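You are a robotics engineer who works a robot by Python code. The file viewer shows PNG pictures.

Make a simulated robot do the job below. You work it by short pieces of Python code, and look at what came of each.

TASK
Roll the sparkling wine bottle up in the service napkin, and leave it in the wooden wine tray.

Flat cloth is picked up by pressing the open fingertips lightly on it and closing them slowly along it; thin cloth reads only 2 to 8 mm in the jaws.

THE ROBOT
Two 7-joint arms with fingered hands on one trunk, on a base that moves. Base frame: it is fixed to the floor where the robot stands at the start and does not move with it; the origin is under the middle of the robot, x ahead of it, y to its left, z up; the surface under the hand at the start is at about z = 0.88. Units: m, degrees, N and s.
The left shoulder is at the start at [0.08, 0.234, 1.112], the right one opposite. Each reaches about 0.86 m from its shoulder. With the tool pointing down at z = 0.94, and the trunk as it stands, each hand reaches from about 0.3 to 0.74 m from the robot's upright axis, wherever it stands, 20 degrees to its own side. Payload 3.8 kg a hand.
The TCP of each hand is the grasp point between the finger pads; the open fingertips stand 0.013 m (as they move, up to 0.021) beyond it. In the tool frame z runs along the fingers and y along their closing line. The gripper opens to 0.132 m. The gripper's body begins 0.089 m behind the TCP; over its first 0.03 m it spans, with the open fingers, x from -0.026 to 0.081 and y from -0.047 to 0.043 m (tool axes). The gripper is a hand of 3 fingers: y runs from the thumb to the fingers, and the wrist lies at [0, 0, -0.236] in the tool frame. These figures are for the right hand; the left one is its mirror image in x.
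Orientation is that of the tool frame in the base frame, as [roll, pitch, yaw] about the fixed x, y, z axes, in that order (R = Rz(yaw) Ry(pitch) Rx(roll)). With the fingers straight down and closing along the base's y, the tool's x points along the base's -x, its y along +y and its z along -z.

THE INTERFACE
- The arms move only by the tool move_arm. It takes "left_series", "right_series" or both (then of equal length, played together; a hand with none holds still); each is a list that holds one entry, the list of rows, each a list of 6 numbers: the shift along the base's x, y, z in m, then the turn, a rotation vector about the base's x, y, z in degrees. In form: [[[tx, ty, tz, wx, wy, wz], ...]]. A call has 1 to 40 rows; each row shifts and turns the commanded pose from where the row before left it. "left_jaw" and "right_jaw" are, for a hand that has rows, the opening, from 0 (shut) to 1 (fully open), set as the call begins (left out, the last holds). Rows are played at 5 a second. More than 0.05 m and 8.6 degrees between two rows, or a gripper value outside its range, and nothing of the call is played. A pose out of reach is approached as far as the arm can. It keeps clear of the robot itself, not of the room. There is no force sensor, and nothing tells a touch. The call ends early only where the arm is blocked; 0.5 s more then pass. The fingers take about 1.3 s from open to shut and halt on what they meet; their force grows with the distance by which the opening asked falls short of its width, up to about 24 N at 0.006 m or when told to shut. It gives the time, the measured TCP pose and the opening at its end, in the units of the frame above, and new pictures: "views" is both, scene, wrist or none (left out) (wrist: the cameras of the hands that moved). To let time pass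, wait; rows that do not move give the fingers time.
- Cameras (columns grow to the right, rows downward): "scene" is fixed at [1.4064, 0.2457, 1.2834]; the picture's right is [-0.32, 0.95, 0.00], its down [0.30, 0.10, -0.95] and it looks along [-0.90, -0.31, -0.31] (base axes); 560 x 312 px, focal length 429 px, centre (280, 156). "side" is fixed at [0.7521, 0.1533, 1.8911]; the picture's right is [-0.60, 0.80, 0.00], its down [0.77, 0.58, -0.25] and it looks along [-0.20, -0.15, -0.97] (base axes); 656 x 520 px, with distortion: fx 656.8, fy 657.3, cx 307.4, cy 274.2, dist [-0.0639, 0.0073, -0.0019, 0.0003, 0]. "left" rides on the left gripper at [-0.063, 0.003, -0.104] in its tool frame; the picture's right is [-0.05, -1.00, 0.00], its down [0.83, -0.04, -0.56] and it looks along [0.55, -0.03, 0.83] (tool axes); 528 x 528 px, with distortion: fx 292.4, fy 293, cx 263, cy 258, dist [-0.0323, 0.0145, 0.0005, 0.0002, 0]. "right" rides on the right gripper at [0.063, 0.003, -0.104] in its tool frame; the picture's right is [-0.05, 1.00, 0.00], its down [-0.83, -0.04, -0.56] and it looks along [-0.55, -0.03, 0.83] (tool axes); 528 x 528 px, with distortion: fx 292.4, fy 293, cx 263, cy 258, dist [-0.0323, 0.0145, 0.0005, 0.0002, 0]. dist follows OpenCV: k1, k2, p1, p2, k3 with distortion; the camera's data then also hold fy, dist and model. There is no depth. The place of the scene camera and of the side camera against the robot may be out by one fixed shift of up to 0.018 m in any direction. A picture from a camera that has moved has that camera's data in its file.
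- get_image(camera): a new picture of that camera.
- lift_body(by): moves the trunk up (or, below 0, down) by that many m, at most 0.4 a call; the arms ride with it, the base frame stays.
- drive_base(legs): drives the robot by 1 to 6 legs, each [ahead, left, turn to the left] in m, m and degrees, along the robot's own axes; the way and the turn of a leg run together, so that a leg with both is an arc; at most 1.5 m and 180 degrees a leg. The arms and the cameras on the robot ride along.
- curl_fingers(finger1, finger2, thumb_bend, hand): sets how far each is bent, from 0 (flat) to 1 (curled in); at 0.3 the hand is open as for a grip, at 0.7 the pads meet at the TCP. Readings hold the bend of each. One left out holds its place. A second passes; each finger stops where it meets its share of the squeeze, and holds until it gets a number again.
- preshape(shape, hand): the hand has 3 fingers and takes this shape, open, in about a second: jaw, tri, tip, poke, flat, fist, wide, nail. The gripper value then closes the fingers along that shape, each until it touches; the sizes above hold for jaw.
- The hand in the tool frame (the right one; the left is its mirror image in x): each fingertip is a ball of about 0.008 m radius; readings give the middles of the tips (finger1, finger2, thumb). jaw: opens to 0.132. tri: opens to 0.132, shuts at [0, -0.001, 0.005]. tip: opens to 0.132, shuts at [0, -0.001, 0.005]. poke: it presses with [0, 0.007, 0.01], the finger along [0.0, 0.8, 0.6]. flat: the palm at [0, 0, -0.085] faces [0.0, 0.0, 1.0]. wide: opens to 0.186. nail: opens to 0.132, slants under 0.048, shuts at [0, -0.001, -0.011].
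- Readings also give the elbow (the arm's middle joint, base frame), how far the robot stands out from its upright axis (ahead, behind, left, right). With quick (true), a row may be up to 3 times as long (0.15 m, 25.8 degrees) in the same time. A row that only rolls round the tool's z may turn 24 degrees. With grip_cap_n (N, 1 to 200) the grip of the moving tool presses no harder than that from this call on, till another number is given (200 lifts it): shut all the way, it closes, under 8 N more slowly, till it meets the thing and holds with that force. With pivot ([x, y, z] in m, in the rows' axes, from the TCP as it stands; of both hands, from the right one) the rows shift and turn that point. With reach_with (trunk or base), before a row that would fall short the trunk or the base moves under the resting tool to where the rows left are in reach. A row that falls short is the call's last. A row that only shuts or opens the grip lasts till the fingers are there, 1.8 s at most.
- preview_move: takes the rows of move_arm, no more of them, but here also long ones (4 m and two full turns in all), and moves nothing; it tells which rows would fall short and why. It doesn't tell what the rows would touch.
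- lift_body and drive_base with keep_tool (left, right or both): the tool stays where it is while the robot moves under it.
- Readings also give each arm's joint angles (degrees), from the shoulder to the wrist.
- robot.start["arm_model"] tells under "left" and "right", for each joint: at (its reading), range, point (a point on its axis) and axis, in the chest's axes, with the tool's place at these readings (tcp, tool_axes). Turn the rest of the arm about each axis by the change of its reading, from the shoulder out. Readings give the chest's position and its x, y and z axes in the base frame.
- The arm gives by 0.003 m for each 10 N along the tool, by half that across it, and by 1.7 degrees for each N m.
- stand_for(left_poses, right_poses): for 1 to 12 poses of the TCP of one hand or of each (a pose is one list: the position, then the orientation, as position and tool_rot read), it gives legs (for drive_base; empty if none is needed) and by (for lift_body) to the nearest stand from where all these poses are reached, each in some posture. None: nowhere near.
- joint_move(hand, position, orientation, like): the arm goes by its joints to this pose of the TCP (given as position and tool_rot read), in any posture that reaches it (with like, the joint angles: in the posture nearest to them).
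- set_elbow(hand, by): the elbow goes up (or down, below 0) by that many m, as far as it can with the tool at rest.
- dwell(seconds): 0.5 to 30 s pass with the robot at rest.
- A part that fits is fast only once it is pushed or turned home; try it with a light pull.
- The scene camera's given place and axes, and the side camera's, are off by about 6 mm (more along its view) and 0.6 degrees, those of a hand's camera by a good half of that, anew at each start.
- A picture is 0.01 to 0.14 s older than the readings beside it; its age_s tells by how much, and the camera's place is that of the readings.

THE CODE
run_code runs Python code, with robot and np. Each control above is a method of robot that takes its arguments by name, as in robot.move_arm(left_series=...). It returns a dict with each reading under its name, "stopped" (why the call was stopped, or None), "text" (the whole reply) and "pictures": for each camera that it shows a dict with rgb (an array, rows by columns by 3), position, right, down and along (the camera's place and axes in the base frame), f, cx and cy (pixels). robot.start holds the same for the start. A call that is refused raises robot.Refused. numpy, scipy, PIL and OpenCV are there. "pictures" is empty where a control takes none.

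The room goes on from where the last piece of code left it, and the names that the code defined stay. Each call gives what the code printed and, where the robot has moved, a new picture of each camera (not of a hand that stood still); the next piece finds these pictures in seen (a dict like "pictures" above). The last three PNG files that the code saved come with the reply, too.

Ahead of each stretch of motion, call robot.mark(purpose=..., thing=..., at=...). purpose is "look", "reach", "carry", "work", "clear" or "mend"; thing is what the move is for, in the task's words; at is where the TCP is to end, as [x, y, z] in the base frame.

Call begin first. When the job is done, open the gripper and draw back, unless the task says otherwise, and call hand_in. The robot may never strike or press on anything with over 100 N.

Request:
begin()

```text
The code runs in /workdir/runs/start0.
time_s: 0.0
left_position: [0.536, 0.2617, 1.1038]
left_tool_rot: [-179.9, 0.0, 179.8]
left_finger_gap: 0.1319
left_shape: jaw
left_bend: [0.3, 0.3, 0.3]
left_fingertips: [[-0.0125, 0.0748, 0.0054], [0.0126, 0.0731, 0.0056], [0.0003, -0.0755, 0.0035]]
left_joint angles: [119.5, 68.9, -60.1, 80.7, -77.6, 115.2, -46.5]
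left_elbow: [0.3211, 0.4266, 1.2082]
right_position: [0.4779, -0.1669, 1.2065]
right_tool_rot: [-180.0, -0.1, -179.9]
right_finger_gap: 0.1319
right_shape: jaw
right_bend: [0.3, 0.3, 0.3]
right_fingertips: [[0.0116, 0.0744, 0.0048], [-0.0117, 0.0735, 0.0049], [0.0, -0.0742, 0.0038]]
right_joint angles: [163.8, -10.1, 109.8, 78.1, 60.7, 115.2, 52.8]
right_elbow: [0.2566, -0.0283, 1.3027]
trunk travel left (down, up): [-0.4, 0.082]
robot x, y, heading: [0.0046, -0.0062, -0.1]
stands out: [0.624, 0.28, 0.496, 0.312]
chest position: [0.0336, -0.0002, 1.1004]
chest axes: [[0.9148, 0.0, -0.4039], [0.0, 1.0, 0.0], [0.4039, 0.0, 0.9148]]
at 0 s; pictures: scene, right, left, side
```

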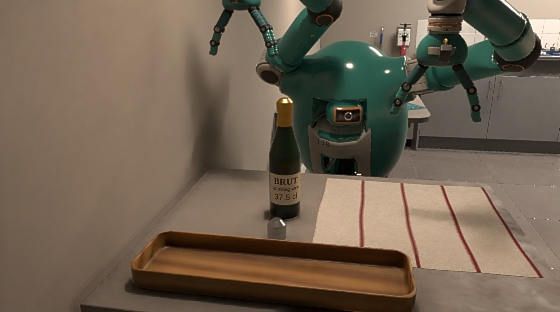

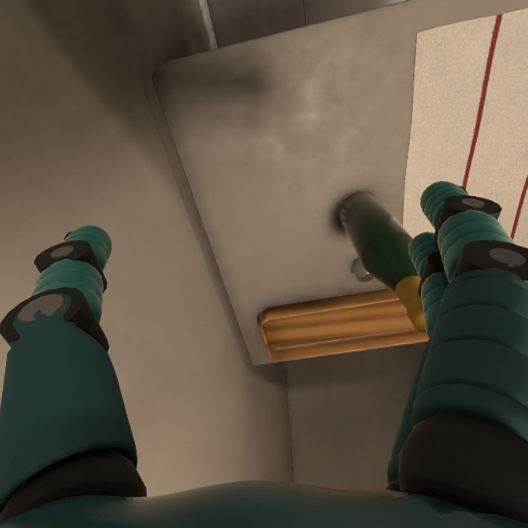

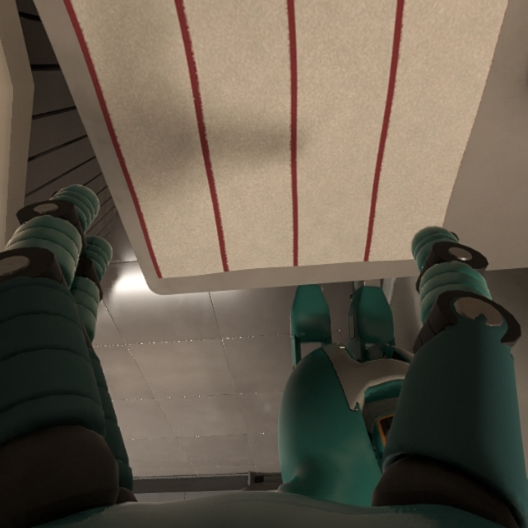

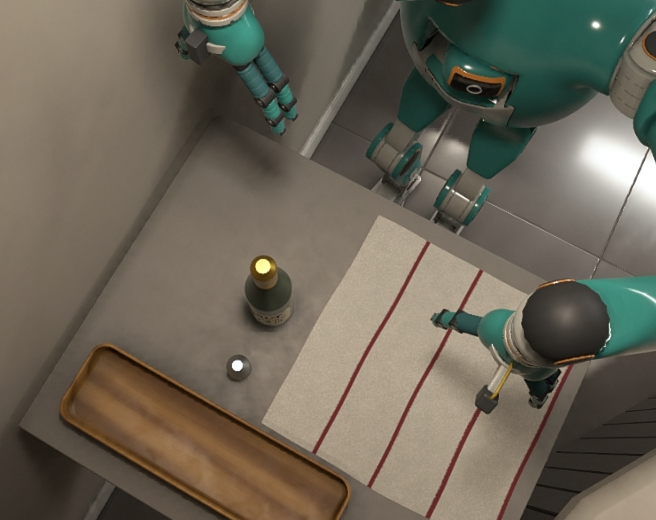

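```python
import numpy as np, cv2
from PIL import Image
st=robot.start
print(st.keys())
for k,p in st['pictures'].items():
    print(k,{kk:(vv if kk!='rgb' else vv.shape) for kk,vv in p.items()})
print(st['arm_model'])
P0=st['pictures']
def save(p,name,scale=2,crop=None):
    im=p['rgb'] if isinstance(p,dict) else p
    if crop: im=im[crop[1]:crop[3],crop[0]:crop[2]]
    im=cv2.resize(np.ascontiguousarray(im),None,fx=scale,fy=scale,interpolation=cv2.INTER_CUBIC)
    Image.fromarray(im).save(name)
save(P0['scene'],'scene0.png',3)
save(P0['side'],'side0.png',2)
save(P0['right'],'right0.png',2)
```

```text
dict_keys(['stopped', 'text', 'time_s', 'left_position', 'left_tool_rot', 'left_finger_gap', 'left_shape', 'left_bend', 'left_fingertips', 'left_joint angles', 'left_elbow', 'right_position', 'right_tool_rot', 'right_finger_gap', 'right_shape', 'right_bend', 'right_fingertips', 'right_joint angles', 'right_elbow', 'trunk travel left (down, up)', 'robot x, y, heading', 'stands out', 'chest position', 'chest axes', 'pictures', 'arm_model'])
scene {'position': array([1.4064, 0.2457, 1.2834]), 'right': array([-0.3224,  0.9466,  0.    ]), 'down': array([ 0.296 ,  0.1008, -0.9498]), 'along': array([-0.8991, -0.3062, -0.3127]), 'f': 428.6, 'cx': 280.0, 'cy': 156.0, 'age_s': 0.11, 'rgb': (312, 560, 3)}
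right {'position': array([ 0.4161, -0.1645,  1.3094]), 'right': array([ 5.110e-02,  9.987e-01, -2.000e-04]), 'down': array([ 0.8308, -0.0424,  0.5549]), 'along': array([ 0.5542, -0.0285, -0.8319]), 'f': 292.4, 'cx': 263.0, 'cy': 258.0, 'fy': 293.0, 'dist': array([-0.0323,  0.0145,  0.0005,  0.0002,  0.    ]), 'model': 'radial', 'age_s': 0.097, 'rgb': (528, 528, 3)}
left {'position': array([0.599 , 0.2644, 1.2073]), 'right': array([ 4.900e-02, -9.988e-01, -2.000e-04]), 'down': array([-0.8307, -0.0409,  0.5552]), 'along': array([-0.5545, -0.0271, -0.8317]), 'f': 292.4, 'cx': 263.0, 'cy': 258.0, 'fy': 293.0, 'dist': array([-0.0323,  0.0145,  0.0005,  0.0002,  0.    ]), 'model': 'radial', 'age_s': 0.108, 'rgb': (528, 528, 3)}
side {'position': array([0.7521, 0.1533, 1.8911]), 'right': array([-0.6,  0.8,  0. ]), 'down': array([ 0.7748,  0.5811, -0.2489]), 'along': array([-0.1991, -0.1493, -0.9685]), 'f': 656.8, 'cx': 307.4, 'cy': 274.2, 'fy': 657.3, 'dist': array([-0.0639,  0.0073, -0.0019,  0.0003,  0.    ]), 'model': 'radial', 'age_s': 0.098, 'rgb': (520, 656, 3)}
{'left': {'at': [119.54, 68.89, -60.05, 80.68, -77.57, 115.16, -46.53], 'range': [[-66.0, 170.0], [-23.0, 147.0], [-147.0, 147.0], [2.0, 144.0], [-164.0, 164.0], [-115.0, 115.0], [-172.0, 172.0]], 'point': [[0.02, 0.1739, 0.0], [0.0377, 0.2339, 0.0291], [0.0899, 0.2977, 0.0798], [0.2218, 0.4246, 0.215], [0.2767, 0.388, 0.2898], [0.3634, 0.2617, 0.4221], [0.3856, 0.2617, 0.3718]], 'axis': [[0.0, -0.9553, -0.2955], [-0.493, -0.2571, 0.8312], [-0.5392, -0.6594, -0.5238], [0.768, -0.1299, -0.6271], [-0.4283, 0.6239, -0.6537], [0.6303, 0.7246, 0.2787], [-0.404, -0.0004, 0.9148]], 'slides': [False, False, False, False, False, False, False], 'tcp': [0.4588, 0.2618, 0.2059], 'tool_axes': [[-0.9147, 0.0016, -0.404], [0.0013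, 1.0, 0.001], [0.404, 0.0004, -0.9148]]}, 'right': {'at': [163.78, -10.13, 109.82, 78.14, 60.7, 115.16, 52.81], 'range': [[-66.0, 170.0], [-23.0, 147.0], [-147.0, 147.0], [2.0, 144.0], [-164.0, 164.0], [-115.0, 115.0], [-172.0, 172.0]], 'point': [[0.02, -0.1739, 0.0], [0.0257, -0.2311, 0.0382], [0.0497, -0.1643, 0.1039], [0.1189, -0.0293, 0.2736], [0.1698, -0.0571, 0.3547], [0.2685, -0.1678, 0.4924], [0.2907, -0.1678, 0.4421]], 'axis': [[0.0, -0.9553, 0.2955], [0.9602, -0.0825, -0.2669], [0.2482, 0.6905, 0.6794], [0.8599, 0.166, -0.4828], [0.4876, -0.5471, 0.6804], [0.5526, 0.7968, 0.2445], [0.4044, 0.0002, -0.9146]], 'slides': [False, False, False, False, False, False, False], 'tcp': [0.3641, -0.1678, 0.2762], 'tool_axes': [[-0.9146, -0.0001, -0.4044], [-0.0002, 1.0, 0.0001], [0.4044, 0.0002, -0.9146]]}}
at 0 s; pictures: scene0.png, side0.png, right0.png
```

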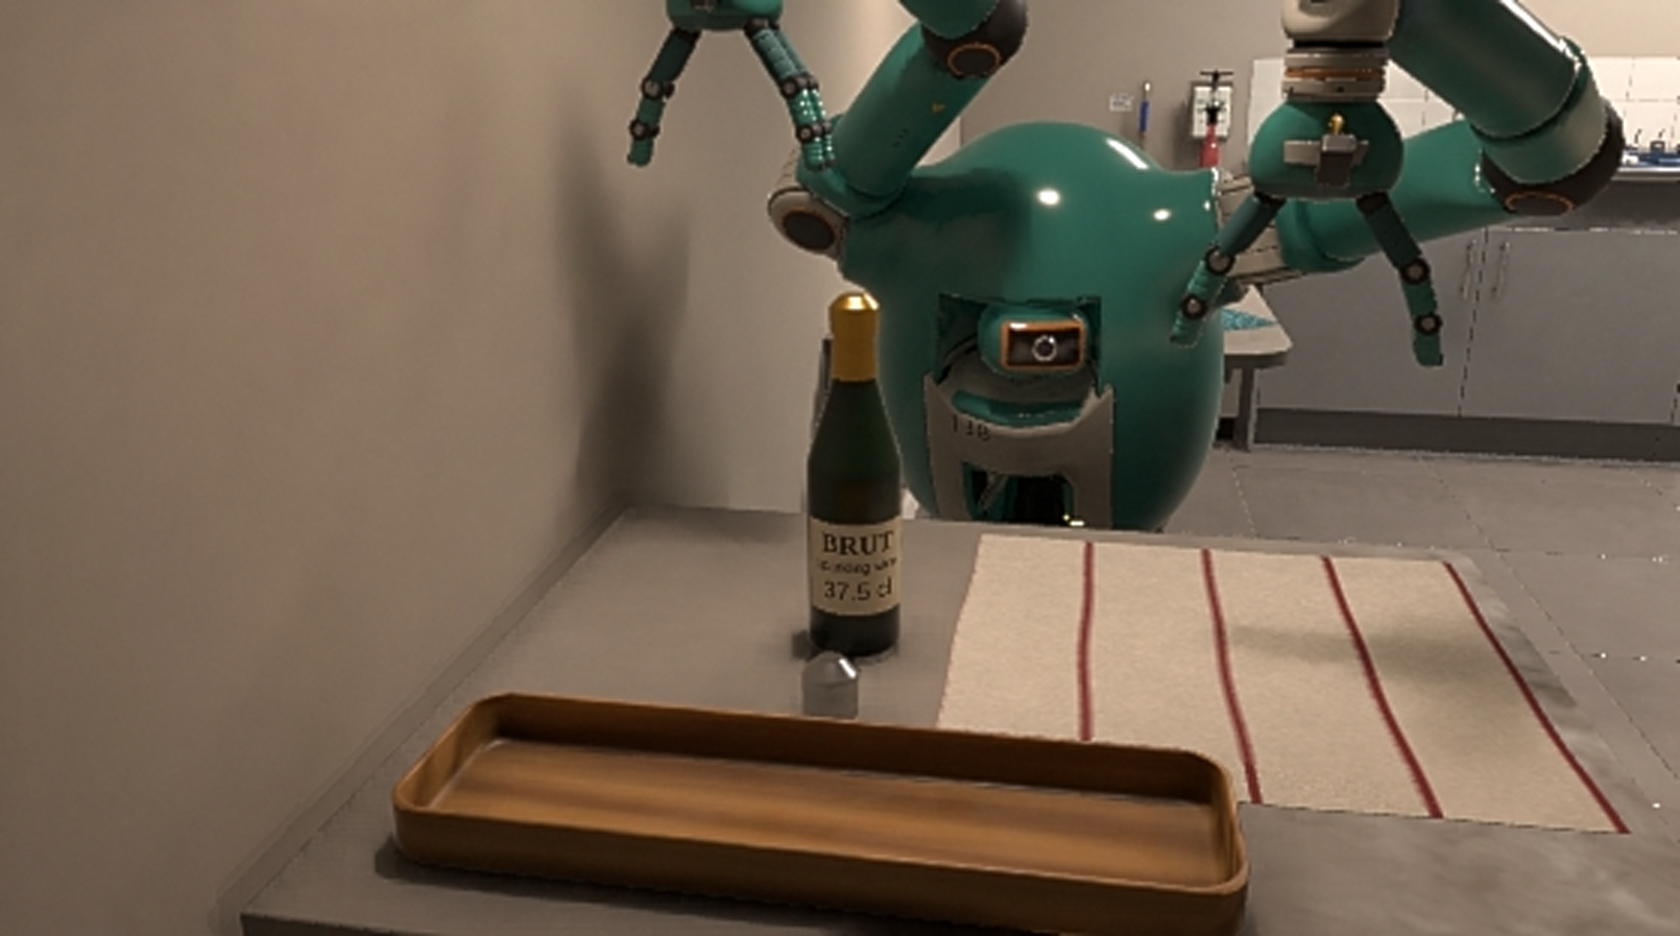

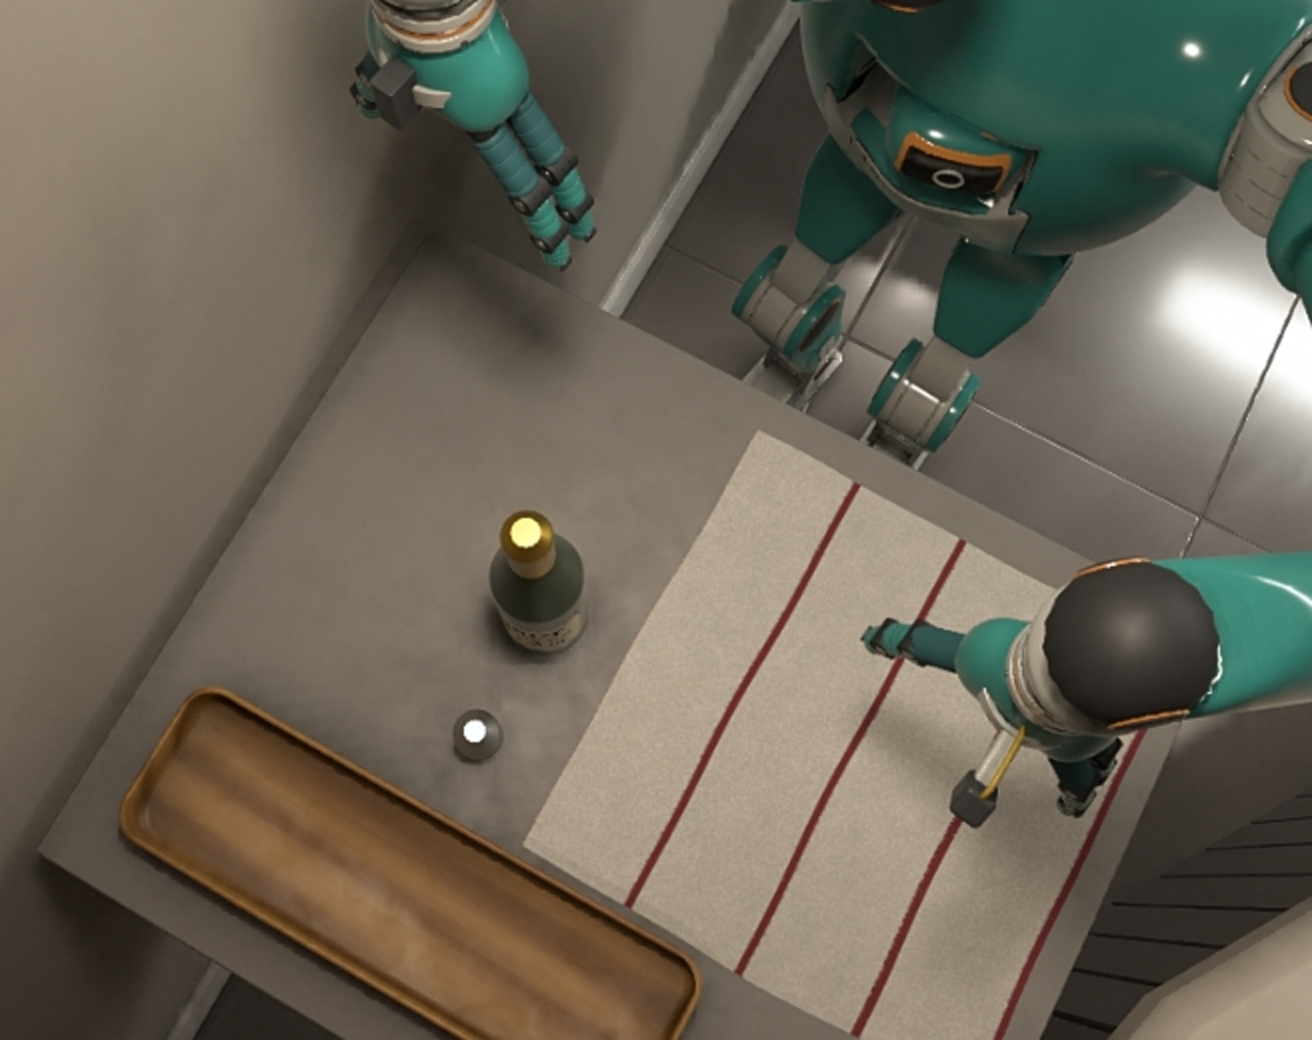

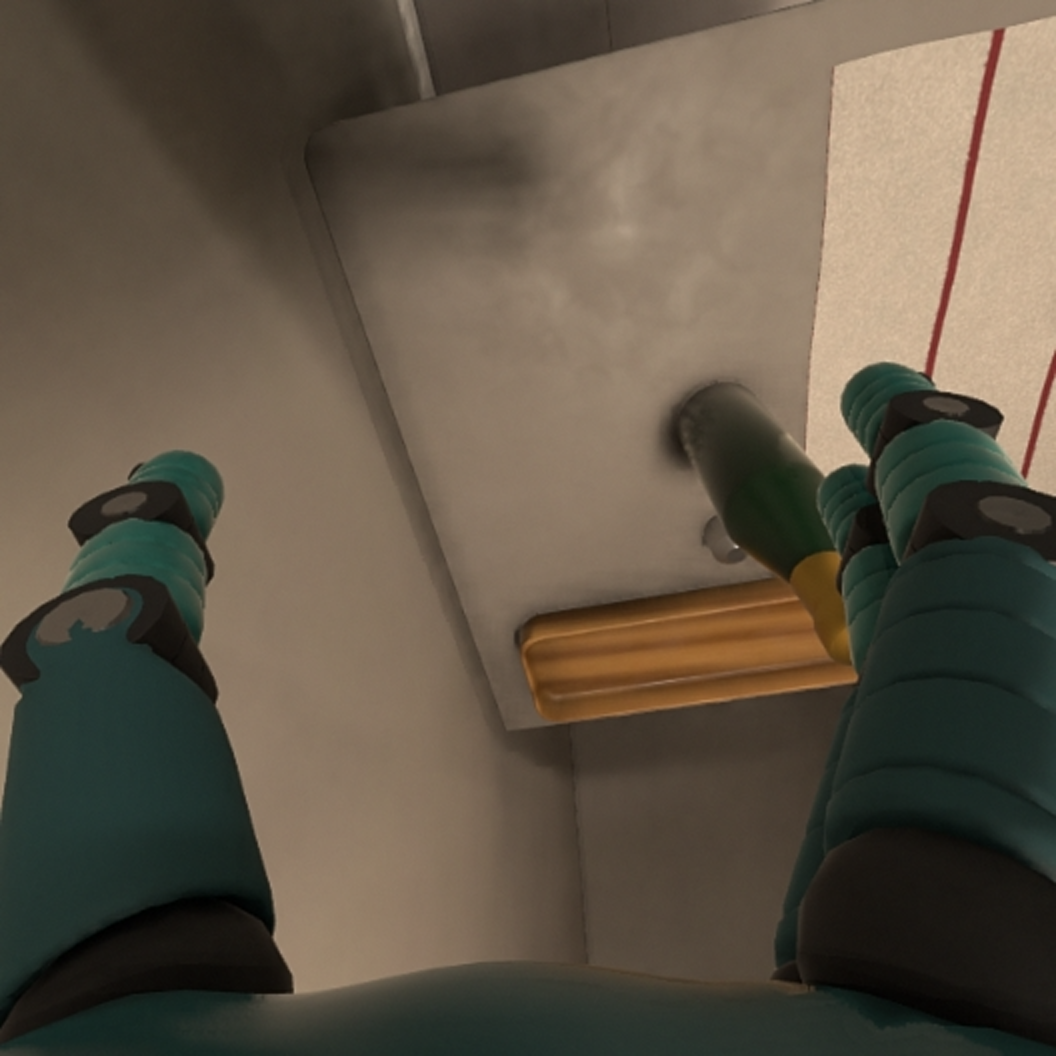

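```python
def ray(p,u,v):
    fx=p['f'];fy=p.get('fy',fx)
    if 'dist' in p:
        K=np.array([[fx,0,p['cx']],[0,fy,p['cy']],[0,0,1.]])
        xy=cv2.undistortPoints(np.array([[[u,v]]],float),K,np.array(p['dist'],float))[0,0]
    else: xy=np.array([(u-p['cx'])/fx,(v-p['cy'])/fy])
    d=xy[0]*np.array(p['right'])+xy[1]*np.array(p['down'])+np.array(p['along'])
    return np.array(p['position']),d/np.linalg.norm(d)
def onz(p,u,v,z=0.88):
    o,d=ray(p,u,v); return o+d*(z-o[2])/d[2]
def proj(p,X):
    X=np.atleast_2d(np.array(X,float))-np.array(p['position'])
    c=np.stack([X@np.array(p['right']),X@np.array(p['down']),X@np.array(p['along'])],1)
    x=c[:,0]/c[:,2];y=c[:,1]/c[:,2]
    if 'dist' in p:
        k1,k2,p1,p2,k3=p['dist'];r2=x*x+y*y;f=1+k1*r2+k2*r2**2+k3*r2**3
        x,y=x*f+2*p1*x*y+p2*(r2+2*x*x),y*f+p1*(r2+2*y*y)+2*p2*x*y
    return np.stack([p['f']*x+p['cx'],p.get('fy',p['f'])*y+p['cy']],1)
def tri(obs):
    A=np.zeros((3,3));b=np.zeros(3);R=[]
    for p,u,v in obs:
        o,d=ray(p,u,v);M=np.eye(3)-np.outer(d,d);A+=M;b+=M@o;R.append((o,M))
    X=np.linalg.solve(A,b)
    return X,[round(float(np.linalg.norm(M@(X-o))),4) for o,M in R]
np.set_printoptions(precision=4,suppress=True)
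sc,sd,rt,lf=P0['scene'],P0['side'],P0['right'],P0['left']
s3=lambda u,v:((u+.5)/3-.5,(v+.5)/3-.5)
s2=lambda u,v:((u+.5)/2-.5,(v+.5)/2-.5)
print('napkin near-right corner',tri([(sc,*s3(981,535)),(sd,*s2(757,431)),(rt,*s2(834,66))]))
print('stripe1 near',tri([(sc,*s3(1089,542)),(sd,*s2(856,484)),(rt,*s2(1000,29)),(lf,366.5,261)]))
print('stripe2 near',tri([(sc,*s3(1205,549)),(sd,*s2(962,541)),(lf,295.5,266)]))
print('stripe2 far',tri([(sc,*s3(1256,802)),(sd,*s2(739,973))]))
print('bottle top',tri([(sc,*s3(854,293)),(sd,*s2(526,533))]))
print('table far-right',tri([(sc,*s3(243,914)),(sd,*s2(39,851)),(rt,*s2(506,729))]))
for n,(u,v) in dict(nr=(757,431),fr=(524,846),s1n=(856,484),s1f=(629,906),s2n=(962,541),s2f=(739,973),s3f=(857,1036),stop=(478,737),tabfr=(39,851),tabnr=(432,232),tabn=(1090,560),tabl1=(1178,725),tabl2=(1042,1039)).items():
    print(n,onz(sd,*s2(u,v)))
for n,(u,v) in dict(nr=(981,535),s1n=(1089,542),s2n=(1205,549),s3n=(1326,557),s4n=(1447,563),s2f=(1256,802),s3f=(1437,817),s4f=(1624,832)).items():
    print('scene',n,onz(sc,*s3(u,v)))
for n,(u,v) in dict(s1n=(366.5,261),s2n=(295.5,266),s3n=(226,271),s4n=(160,278)).items():
    print('left',n,onz(lf,u,v))
save(lf,'left0.png',2)
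```

```text
napkin near-right corner (array([0.393 , 0.0255, 0.8801]), [0.0047, 0.0054, 0.0067])
stripe1 near (array([0.3823, 0.1155, 0.8811]), [0.0049, 0.0055, 0.0062, 0.0024])
stripe2 near (array([0.3771, 0.2123, 0.8903]), [0.0007, 0.0024, 0.0019])
stripe2 far (array([0.7485, 0.264 , 0.8867]), [0.0002, 0.0002])
bottle top (array([ 0.6202, -0.0129,  1.131 ]), [0.0003, 0.0003])
table far-right (array([ 0.9974, -0.2127,  0.8775]), [0.0065, 0.0018, 0.0064])
nr [0.3958 0.0303 0.88  ]
fr [0.7706 0.0811 0.88  ]
s1n [0.3846 0.1204 0.88  ]
s1f [0.7584 0.1708 0.88  ]
s2n [0.3729 0.2153 0.88  ]
s2f [0.7484 0.2649 0.88  ]
s3f [0.7331 0.3608 0.88  ]
stop [0.7269 0.0025 0.88  ]
tabfr [ 0.9985 -0.2113  0.88  ]
tabnr [ 0.4154 -0.2942  0.88  ]
tabn [0.3241 0.3067 0.88  ]
tabl1 [0.395  0.4327 0.88  ]
tabl2 [0.654  0.4726 0.88  ]
scene nr [0.3807 0.0248 0.88  ]
scene s1n [0.3672 0.116  0.88  ]
scene s2n [0.3518 0.211  0.88  ]
scene s3n [0.3379 0.3074 0.88  ]
scene s4n [0.3197 0.4012 0.88  ]
scene s2f [0.7374 0.2641 0.88  ]
scene s3f [0.7207 0.3589 0.88  ]
scene s4f [0.7037 0.4531 0.88  ]
left s1n [0.3828 0.1129 0.88  ]
left s2n [0.3698 0.2086 0.88  ]
left s3n [0.3566 0.304  0.88  ]
left s4n [0.3397 0.3978 0.88  ]
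at 0 s; pictures: left0.png
```

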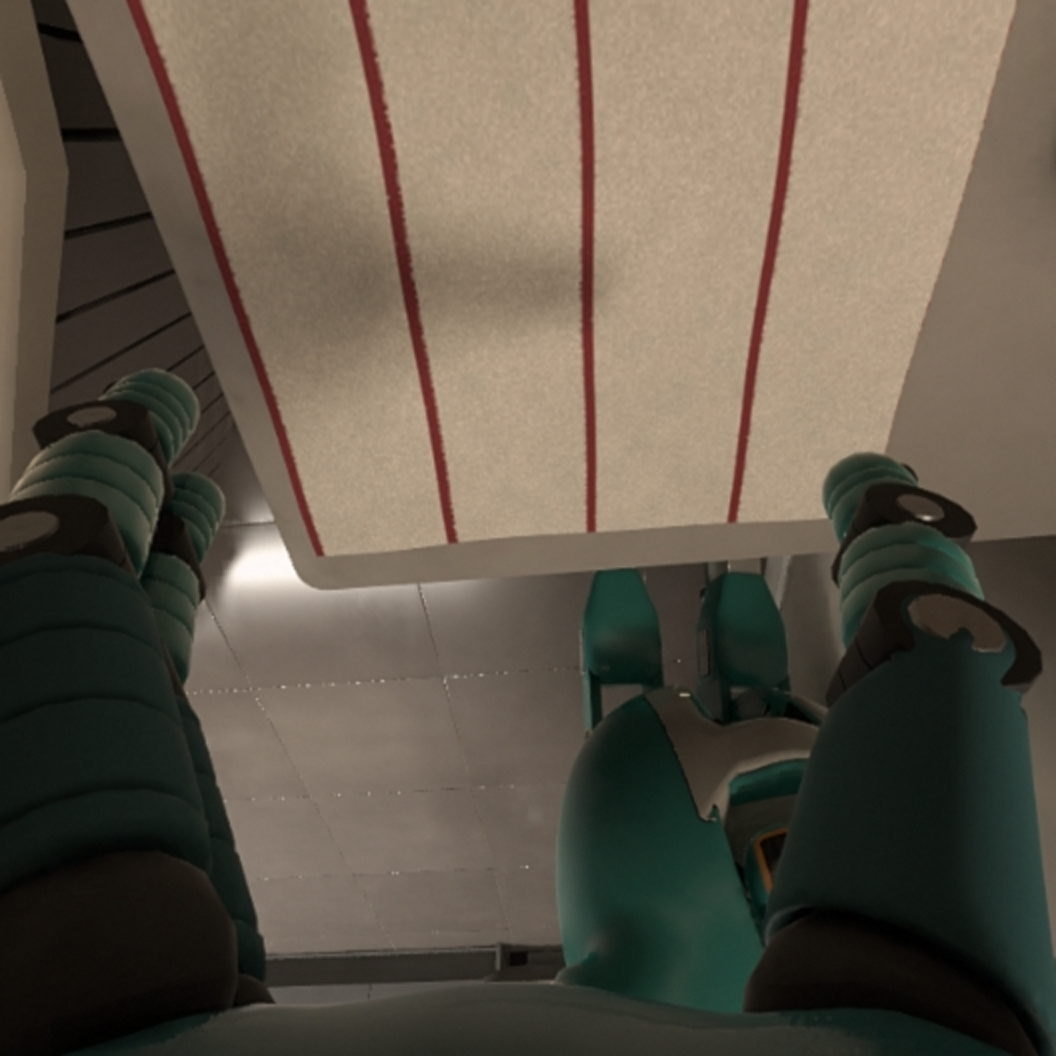

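```python
from scipy.spatial.transform import Rotation as Rot
def Rof(rpy): return Rot.from_euler('xyz',rpy,degrees=True).as_matrix()
def topview(p,z=0.88,xr=(0.25,1.05),yr=(-0.35,0.55),res=0.001,grid=True):
    xs=np.arange(xr[1],xr[0],-res);ys=np.arange(yr[1],yr[0],-res)
    X,Y=np.meshgrid(xs,ys,indexing='ij')
    uv=proj(p,np.stack([X.ravel(),Y.ravel(),np.full(X.size,z)],1)).astype(np.float32)
    im=cv2.remap(p['rgb'],uv[:,0].reshape(X.shape),uv[:,1].reshape(X.shape),cv2.INTER_CUBIC)
    if grid:
        for x in np.arange(np.ceil(xr[0]*10)/10,xr[1],0.1):
            r=int(round((xr[1]-x)/res));cv2.line(im,(0,r),(im.shape[1],r),(0,255,255),1);cv2.putText(im,f'{x:.1f}',(2,r-2),0,0.5,(0,255,255),1)
        for y in np.arange(np.ceil(yr[0]*10)/10,yr[1],0.1):
            c=int(round((yr[1]-y)/res));cv2.line(im,(c,0),(c,im.shape[0]),(0,255,255),1);cv2.putText(im,f'{y:.1f}',(c+2,12),0,0.5,(0,255,255),1)
    return im
Image.fromarray(topview(sd)).save('top.png')
def tips(r,h):
    return np.array(r[h+'_position'])+np.array(r[h+'_fingertips'])@Rof(r[h+'_tool_rot']).T
def overlay(p,pts,name,scale=3,crop=None,col=(255,0,255)):
    im=p['rgb']; o=np.zeros(2)
    if crop: im=im[crop[1]:crop[3],crop[0]:crop[2]]; o=np.array(crop[:2])
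    im=cv2.resize(np.ascontiguousarray(im),None,fx=scale,fy=scale,interpolation=cv2.INTER_CUBIC)
    if len(pts):
      for u in proj(p,pts):
        q=(u-o+.5)*scale-.5
        if np.all(np.abs(q)<1e4): cv2.circle(im,(int(round(q[0])),int(round(q[1]))),2,col,-1)
    if name: Image.fromarray(im).save(name)
    return im
T=np.vstack([tips(st,'left'),tips(st,'right')]);print(T)
print(proj(sc,T),proj(sd,T))
overlay(sc,T,'a.png',5,(190,0,500,140))
overlay(sd,T,'b.png',3,(160,60,600,440))
```

```text
[[ 0.5488  0.3364  1.0983]
 [ 0.5237  0.3348  1.0981]
 [ 0.5354  0.1862  1.1004]
 [ 0.4662 -0.0925  1.2017]
 [ 0.4895 -0.0934  1.2016]
 [ 0.478  -0.2411  1.2027]]
[[473.8651 119.1548]
 [471.8406 116.3375]
 [392.0636 111.0591]
 [272.5112  52.718 ]
 [268.608   53.6031]
 [211.4     50.9862]] [[530.9626 395.8191]
 [540.8148 378.1524]
 [434.7556 313.3173]
 [285.8329 108.1835]
 [273.003  122.3905]
 [181.3506  48.3346]]
at 0 s; pictures: top.png, a.png, b.png
```

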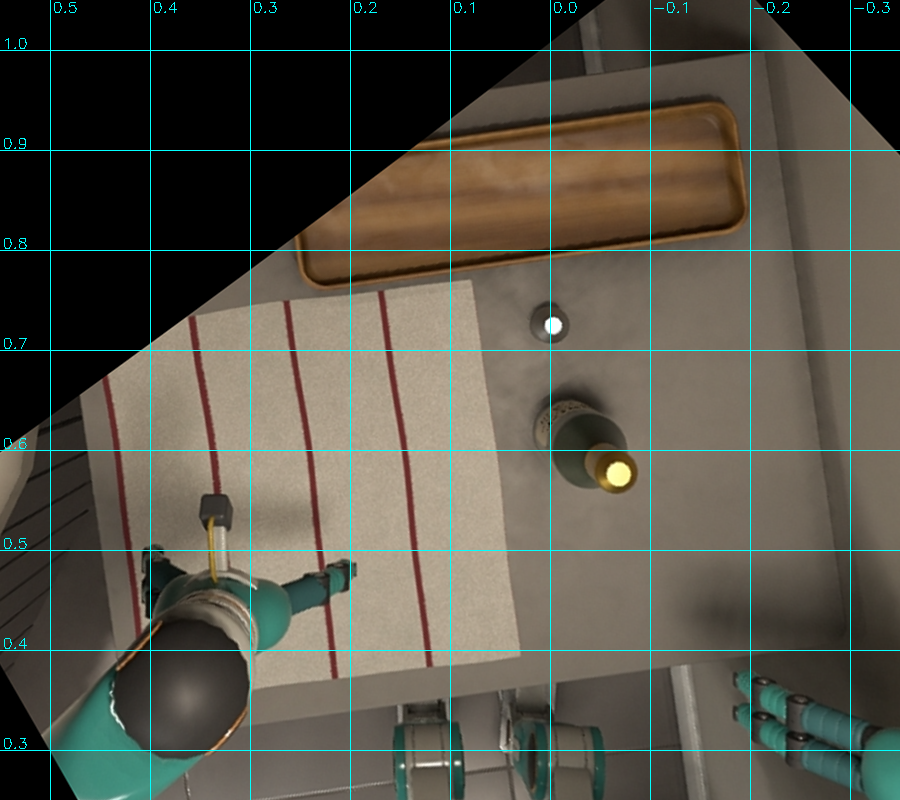

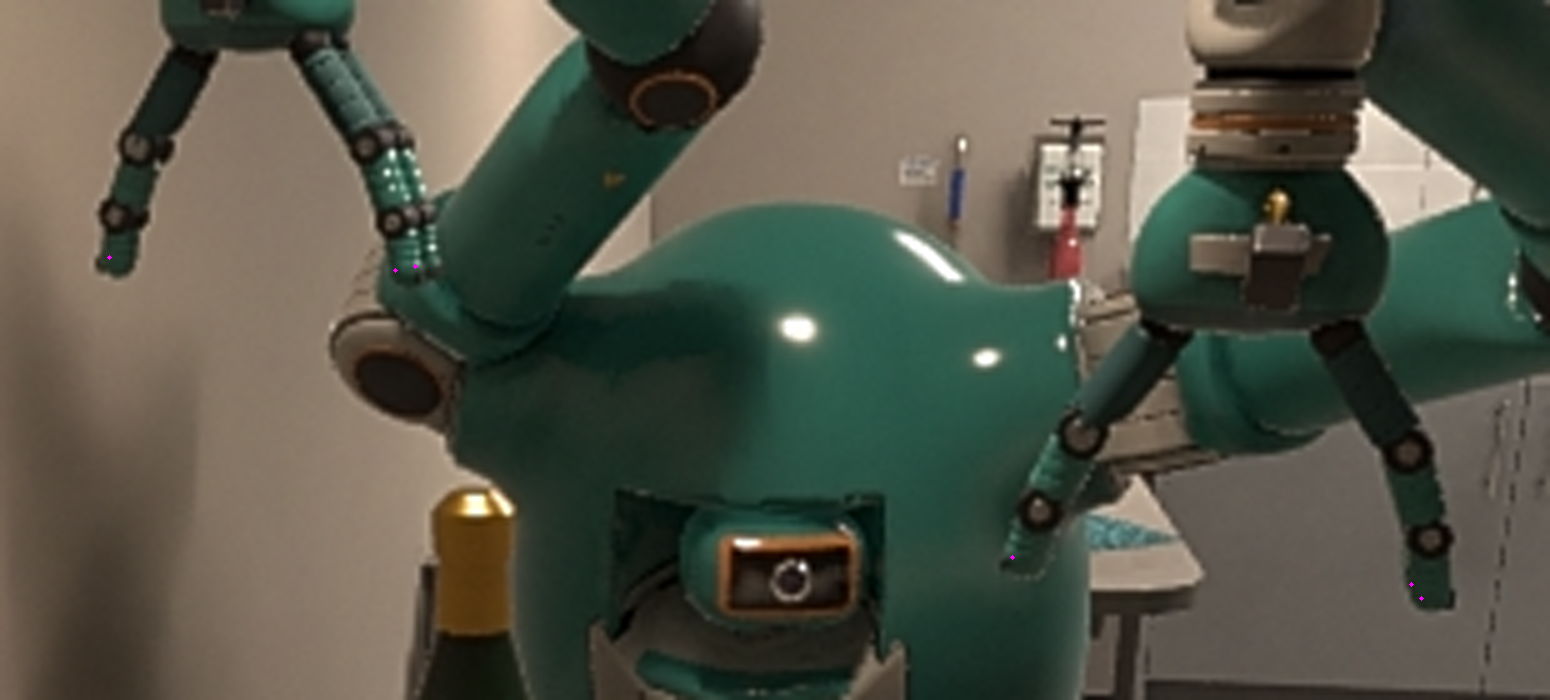

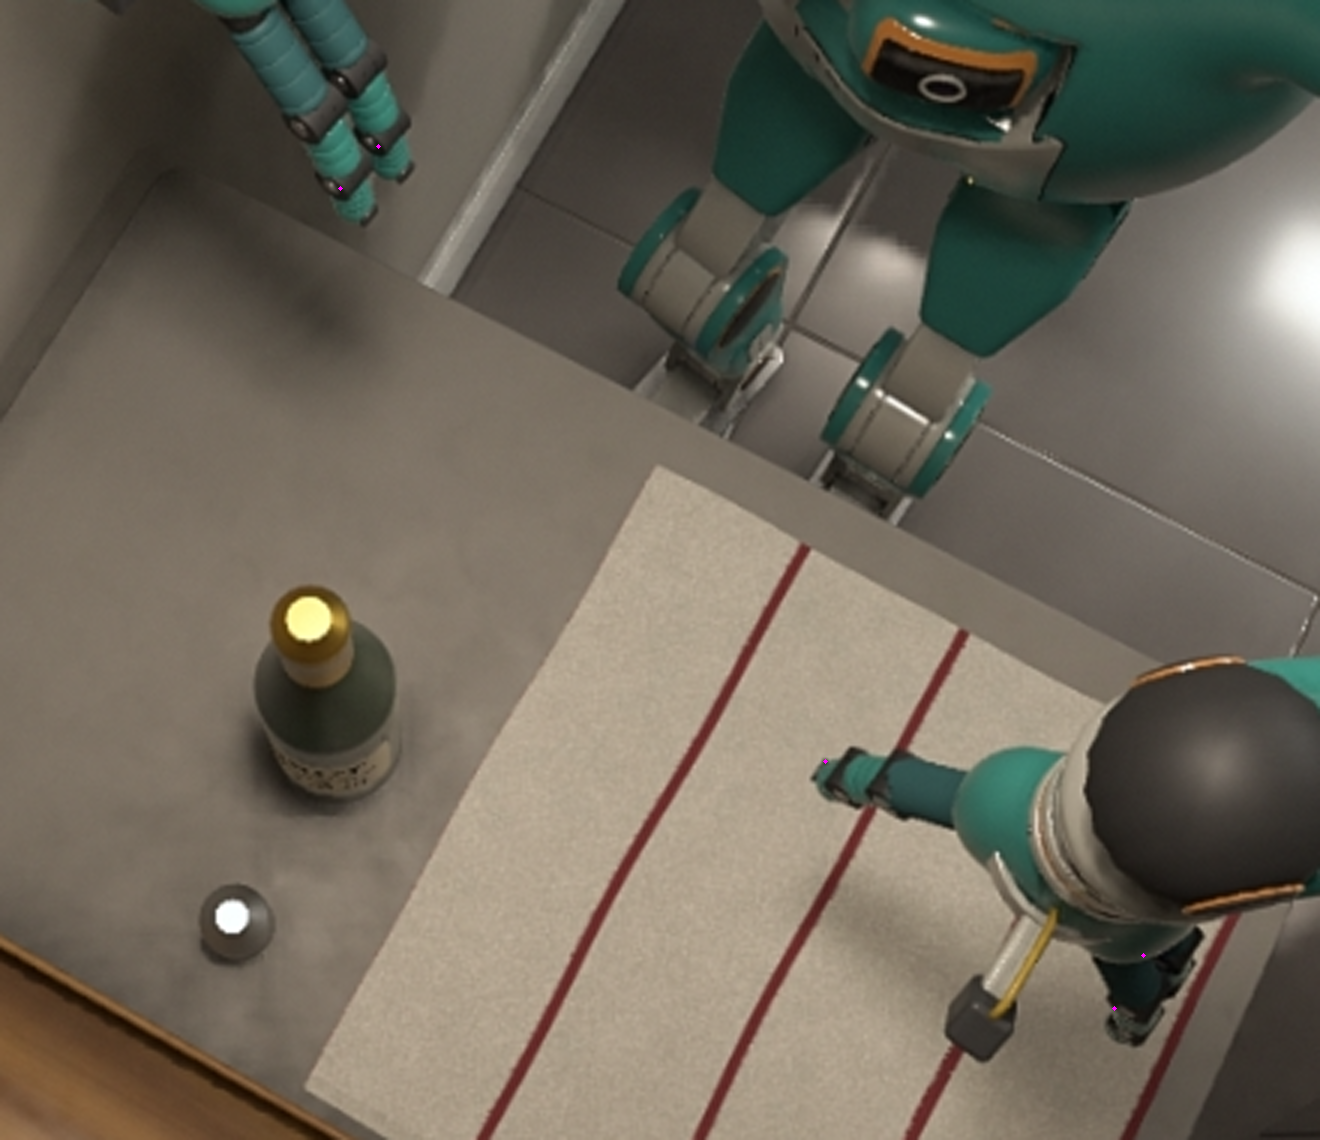

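```python
from scipy.optimize import least_squares
def adj(p,x,local=False):
    q=dict(p);M=np.stack([p['right'],p['down'],p['along']],1)
    U,_,Vt=np.linalg.svd(M);M=U@Vt
    M2=M@Rot.from_rotvec(np.radians(x[3:6])).as_matrix()
    q['position']=np.array(p['position'])+M@x[:3]
    q['right'],q['down'],q['along']=M2.T
    return q
cams={'scene':sc,'side':sd,'right':rt,'left':lf};names=list(cams)
known=[('scene',T[5],(213.2,51.0)),('scene',T[4],(270.8,53.2)),('scene',T[3],(274.8,52.6)),('scene',T[2],(394.6,111)),('scene',T[0],(476.2,118)),
 ('side',T[3],(291.7,115.7)),('side',T[4],(279,129)),('side',T[2],(435.7,319.7)),('side',T[0],(536.3,402.3))]
tab={'nr':{'scene':s3(981,535),'side':s2(757,431),'right':s2(834,66)},
 's1n':{'scene':s3(1089,542),'side':s2(856,484),'right':s2(1000,29),'left':s2(733,522)},
 's2n':{'scene':s3(1205,549),'side':s2(962,541),'left':s2(591,532)},
 's3n':{'scene':s3(1326,557),'left':s2(452,543)},
 's4n':{'scene':s3(1447,563),'left':s2(321,556)},
 's2f':{'scene':s3(1256,802),'side':s2(739,973)},
 'tfr':{'scene':s3(243,914),'side':s2(39,851),'right':s2(506,729)}}
free={'top':{'scene':s3(854,294),'side':s2(526,533)},'stop':{'scene':s3(830,654),'side':s2(475,731)}}
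def unpack(x):
    C={n:adj(cams[n],x[6*i:6*i+6]) for i,n in enumerate(names)}
    z=x[24];k=25;PP={}
    for n in tab: PP[n]=np.array([x[k],x[k+1],z+(0 if n=='tfr' else 0.002)]);k+=2
    for n in free: PP[n]=x[k:k+3];k+=3
    return C,z,PP
def res(x):
    C,z,PP=unpack(x);r=[]
    for c,X,uv in known: r+=list((proj(C[c],X)[0]-uv)/1.0)
    for D in (tab,free):
        for n,o in D.items():
            for c,uv in o.items(): r+=list((proj(C[c],PP[n])[0]-uv)/0.6)
    for i,n in enumerate(names):
        sp,sr=(0.012,0.5) if i<2 else (0.003,0.3)
        r+=list(x[6*i:6*i+3]/sp)+list(x[6*i+3:6*i+6]/sr)
    r.append((z-0.88)/0.005)
    return np.array(r)
x0=[0]*24+[0.88]
for n,o in tab.items(): c=list(o)[0];x0+=list(onz(cams[c],*o[c])[:2])
x0+=[0.62,-0.013,1.13,0.727,0,0.92]
so=least_squares(res,np.array(x0,float),x_scale='jac');C,zt,PP=unpack(so.x)
CAL={n:so.x[6*i:6*i+6] for i,n in enumerate(names)}
print(CAL,zt,PP,np.round(so.fun,1))
J=so.jac;cov=np.linalg.inv(J.T@J);print('sd z',np.sqrt(cov[24,24]))
save(sc,'a.png',7,(250,85,320,250))
save(sd,'b.png',4,(50,330,370,520))
save(sc,'c.png',5,(120,220,430,312))
```

```text
{'scene': array([-0.0097, -0.007 , -0.0046, -0.4532,  0.1457,  0.4768]), 'side': array([-0.0051, -0.0046, -0.0024,  0.1858, -0.0113, -0.2964]), 'right': array([ 0.0008, -0.0006, -0.0006,  0.1025, -0.0377,  0.1682]), 'left': array([ 0.0014,  0.0017,  0.0008, -0.1136,  0.0871,  0.0765])} 0.8779960119714693 {'nr': array([0.3916, 0.0201, 0.88  ]), 's1n': array([0.3799, 0.1109, 0.88  ]), 's2n': array([0.3673, 0.2064, 0.88  ]), 's3n': array([0.3534, 0.3022, 0.88  ]), 's4n': array([0.3375, 0.3954, 0.88  ]), 's2f': array([0.7445, 0.2575, 0.88  ]), 'tfr': array([ 0.9983, -0.2191,  0.878 ]), 'top': array([ 0.6175, -0.0214,  1.1303]), 'stop': array([ 0.7232, -0.0037,  0.9222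])} [ 0.5  0.3  0.3  0.5  0.   0.1  0.2 -0.6  0.2  0.1 -0.4 -0.9 -0.6 -0.1
  2.7  0.1 -2.3  0.3 -0.1  0.  -0.4 -0.   0.3 -0.1 -0.4  0.   0.   0.2
 -0.1  0.1 -0.3  0.3  0.1  0.3  0.4  0.1  0.3 -0.   0.1 -0.2  0.  -0.
  0.1 -0.1  0.  -0.   0.2  0.1 -0.1 -0.2 -0.1 -0.3  0.2  0.3 -0.2 -0.1
 -0.4 -0.1  0.2  0.1 -0.3 -0.   0.2  0.1 -0.8 -0.6 -0.4 -0.9  0.3  1.
 -0.4 -0.4 -0.2  0.4 -0.  -0.6  0.3 -0.2 -0.2  0.3 -0.1  0.6  0.5  0.6
  0.3 -0.4  0.3  0.3 -0.4]
sd z 0.0015568468013484236
at 0 s; pictures: a.png, b.png, c.png
```

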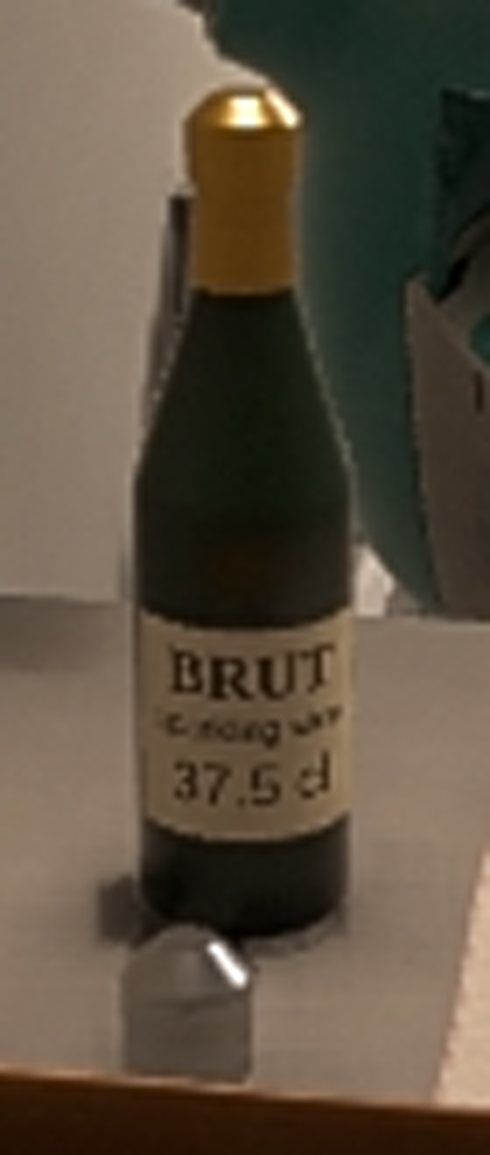

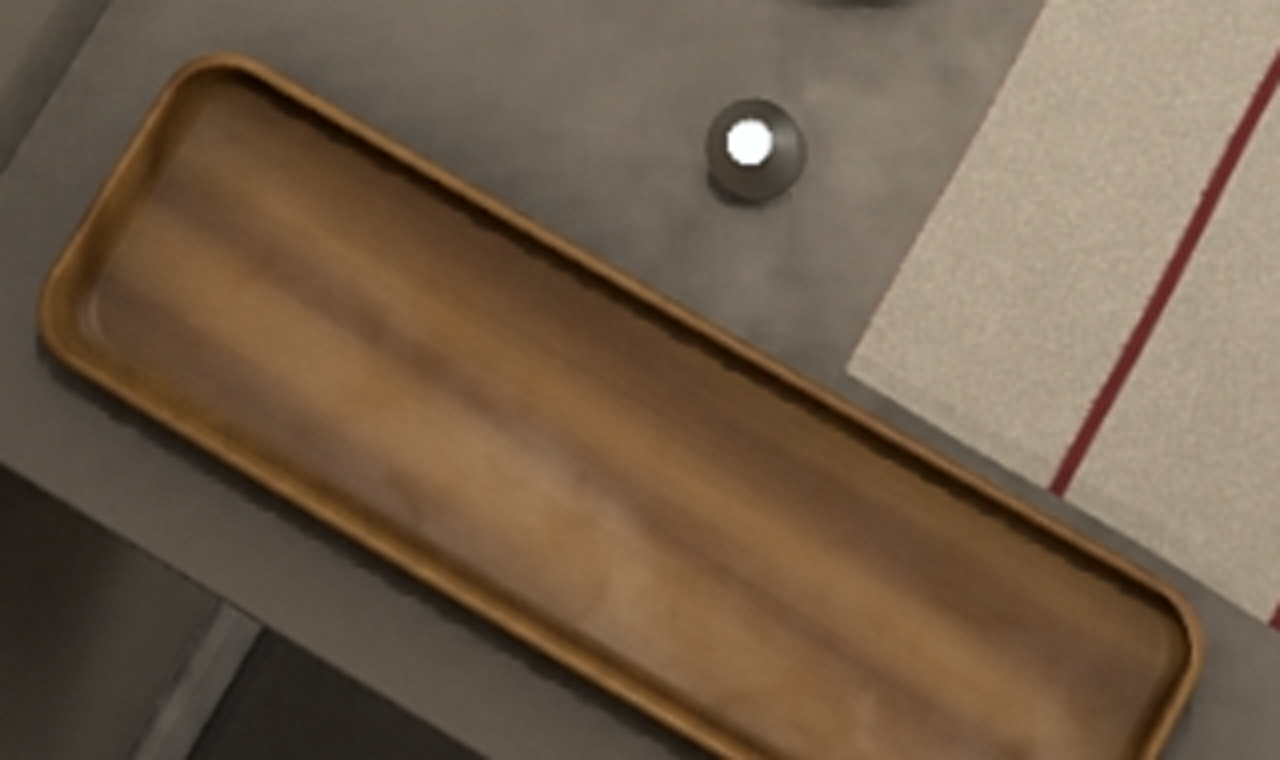

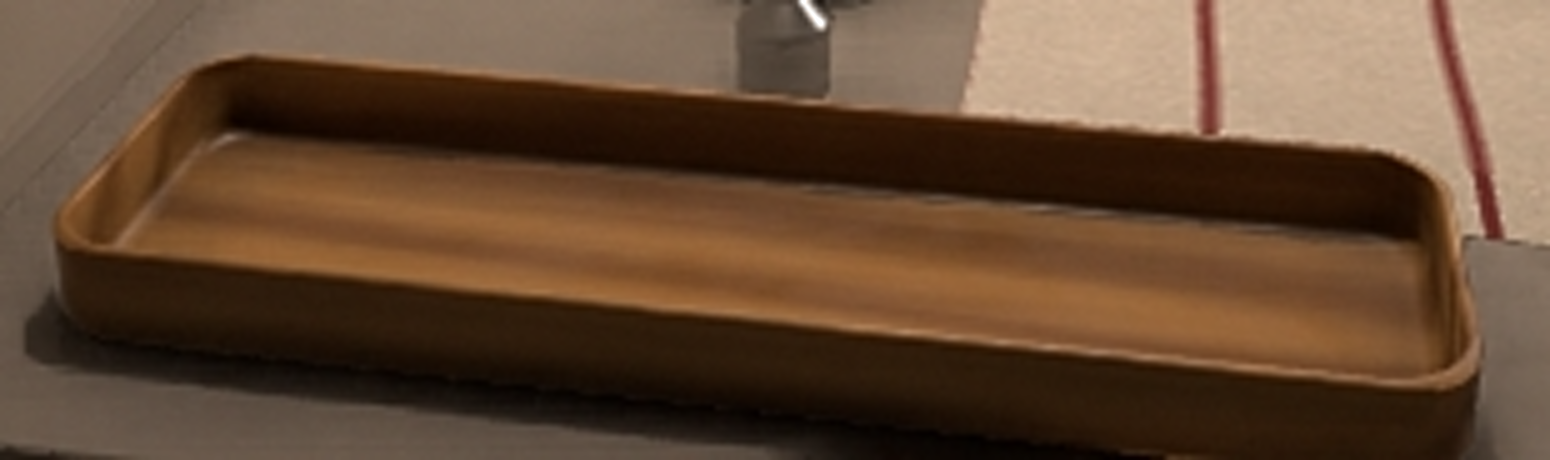

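```python
def cal(pics): return {n:adj(p,CAL[n]) for n,p in pics.items()}
C0=cal(P0)
# napkin frame: origin near-right corner, a forward along stripes, b to the left
yaw0=np.radians(7.8);ea=np.array([np.cos(yaw0),np.sin(yaw0),0]);eb=np.array([-np.sin(yaw0),np.cos(yaw0),0]);ez=np.array([0,0,1.])
O=np.array([0.3916,0.0201,0.88])
W=lambda a,b,h=0:O+a*ea+b*eb+h*ez
N=lambda X:np.array([(np.array(X)-O)@ea,(np.array(X)-O)@eb,(np.array(X)-O)@ez]).T
for n,X in PP.items(): print(n,N(X))
for n,(u,v) in dict(fr=(524,846),s1f=(629,906),s3f=(857,1036),tabnr=(432,232),tabn0=(700,362),tabn=(1090,560),tabl1=(1178,725),tabl2=(1042,1039)).items(): print(n,N(onz(C0['side'],*s2(u,v))))
for n,(u,v) in dict(s3f=(1437,817),s4f=(1627,832)).items(): print(n,N(onz(C0['scene'],*s3(u,v))))
# bottle profile
f7=lambda u,v:(250+(u+.5)/7-.5,85+(v+.5)/7-.5)
B=np.array([0.6175,-0.0214,0])
def onplane(p,u,v,X0,n):
    o,d=ray(p,u,v);return o+d*((X0-o)@n)/(d@n)
n_=C0['scene']['position']-B;n_[2]=0;n_/=np.linalg.norm(n_)
for l,r_ in [((187,130),(303,130)),((193,280),(293,280)),((135,490),(352,490)),((137,700),(351,700)),((140,890),(348,890))]:
    A=onplane(C0['scene'],*f7(*l),B,n_);A2=onplane(C0['scene'],*f7(*r_),B,n_);print((A+A2)/2,np.linalg.norm(A-A2))
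# tray
f4=lambda u,v:(50+(u+.5)/4-.5,330+(v+.5)/4-.5);f5=lambda u,v:(120+(u+.5)/5-.5,220+(v+.5)/5-.5)
for z in (0.905,0.91,0.915,0.92):
    print(z,'side near',N(onz(C0['side'],*f4(260,66),z)),N(onz(C0['side'],*f4(1160,575),z)),'scene near',N(onz(C0['scene'],*f5(260,55),z)),N(onz(C0['scene'],*f5(1370,148),z)))
def topN(p,h=0,ar=(-0.08,0.62),br=(-0.35,0.47),res=0.001,step=0.05):
    as_=np.arange(ar[1],ar[0],-res);bs=np.arange(br[1],br[0],-res)
    A,Bb=np.meshgrid(as_,bs,indexing='ij')
    X=O+A.ravel()[:,None]*ea+Bb.ravel()[:,None]*eb+h*ez
    uv=proj(p,X).astype(np.float32)
    im=cv2.remap(p['rgb'],uv[:,0].reshape(A.shape),uv[:,1].reshape(A.shape),cv2.INTER_CUBIC)
    g=im.copy()
    for x in np.arange(np.ceil(ar[0]/step)*step,ar[1],step):
        r=int(round((ar[1]-x)/res));cv2.line(g,(0,r),(im.shape[1],r),(0,255,255),1)
    for y in np.arange(np.ceil(br[0]/step)*step,br[1],step):
        c=int(round((br[1]-y)/res));cv2.line(g,(c,0),(c,im.shape[0]),(0,255,255),1)
    im=cv2.addWeighted(im,0.7,g,0.3,0)
    for x in np.arange(np.ceil(ar[0]/step)*step,ar[1],step):
        r=int(round((ar[1]-x)/res));cv2.putText(im,f'{x:.2f}',(2,r-2),0,0.45,(0,255,255),1)
    for y in np.arange(np.ceil(br[0]/step)*step,br[1],step):
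        c=int(round((br[1]-y)/res));cv2.putText(im,f'{y:.2f}',(c+2,12),0,0.4,(0,255,255),1)
    return im
Image.fromarray(topN(C0['side'],0.032)).save('a.png')
Image.fromarray(topN(C0['scene'],0.032)).save('b.png')
Image.fromarray(topN(C0['side'],0.0)).save('c.png')
```

```text
nr [ 0. -0. -0.]
s1n [ 0.0007  0.0916 -0.    ]
s2n [ 0.0012  0.1879 -0.    ]
s3n [ 0.0004  0.2847 -0.    ]
s4n [-0.0027  0.3791 -0.    ]
s2f [ 0.3818  0.1873 -0.    ]
tfr [ 0.5686 -0.3194 -0.002 ]
top [ 0.2182 -0.0718  0.2503]
stop [ 0.3253 -0.0686  0.0422]
fr [0.3799 0.0018 0.    ]
s1f [0.3794 0.0926 0.    ]
s3f [0.3793 0.2849 0.    ]
tabnr [-0.0234 -0.3256  0.    ]
tabn0 [-0.0305 -0.0691  0.    ]
tabn [-0.0353  0.285   0.    ]
tabl1 [0.052  0.4011 0.    ]
tabl2 [0.3152 0.4065 0.    ]
s3f [0.3794 0.2834 0.    ]
s4f [0.3763 0.3805 0.    ]
[ 0.6172 -0.0206  1.1193] 0.03271839041017128
[ 0.6175 -0.0213  1.0757] 0.028671020667803707
[ 0.6175 -0.0214  1.0122] 0.06368647488557412
[ 0.6175 -0.0215  0.9457] 0.06432626824927169
[ 0.6176 -0.0217  0.8826] 0.06392285203145893
0.905 side near [ 0.392  -0.2491  0.025 ] [0.3868 0.1386 0.025 ] scene near [ 0.3776 -0.2573  0.025 ] [0.3733 0.1451 0.025 ]
0.91 side near [ 0.3919 -0.2475  0.03  ] [0.3867 0.1383 0.03  ] scene near [ 0.3862 -0.253   0.03  ] [0.382  0.1442 0.03  ]
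0.915 side near [ 0.3919 -0.2458  0.035 ] [0.3867 0.138  0.035 ] scene near [ 0.3948 -0.2487  0.035 ] [0.3906 0.1434 0.035 ]
0.92 side near [ 0.3918 -0.2442  0.04  ] [0.3866 0.1377 0.04  ] scene near [ 0.4033 -0.2444  0.04  ] [0.3992 0.1425 0.04  ]
at 0 s; pictures: a.png, b.png, c.png
```

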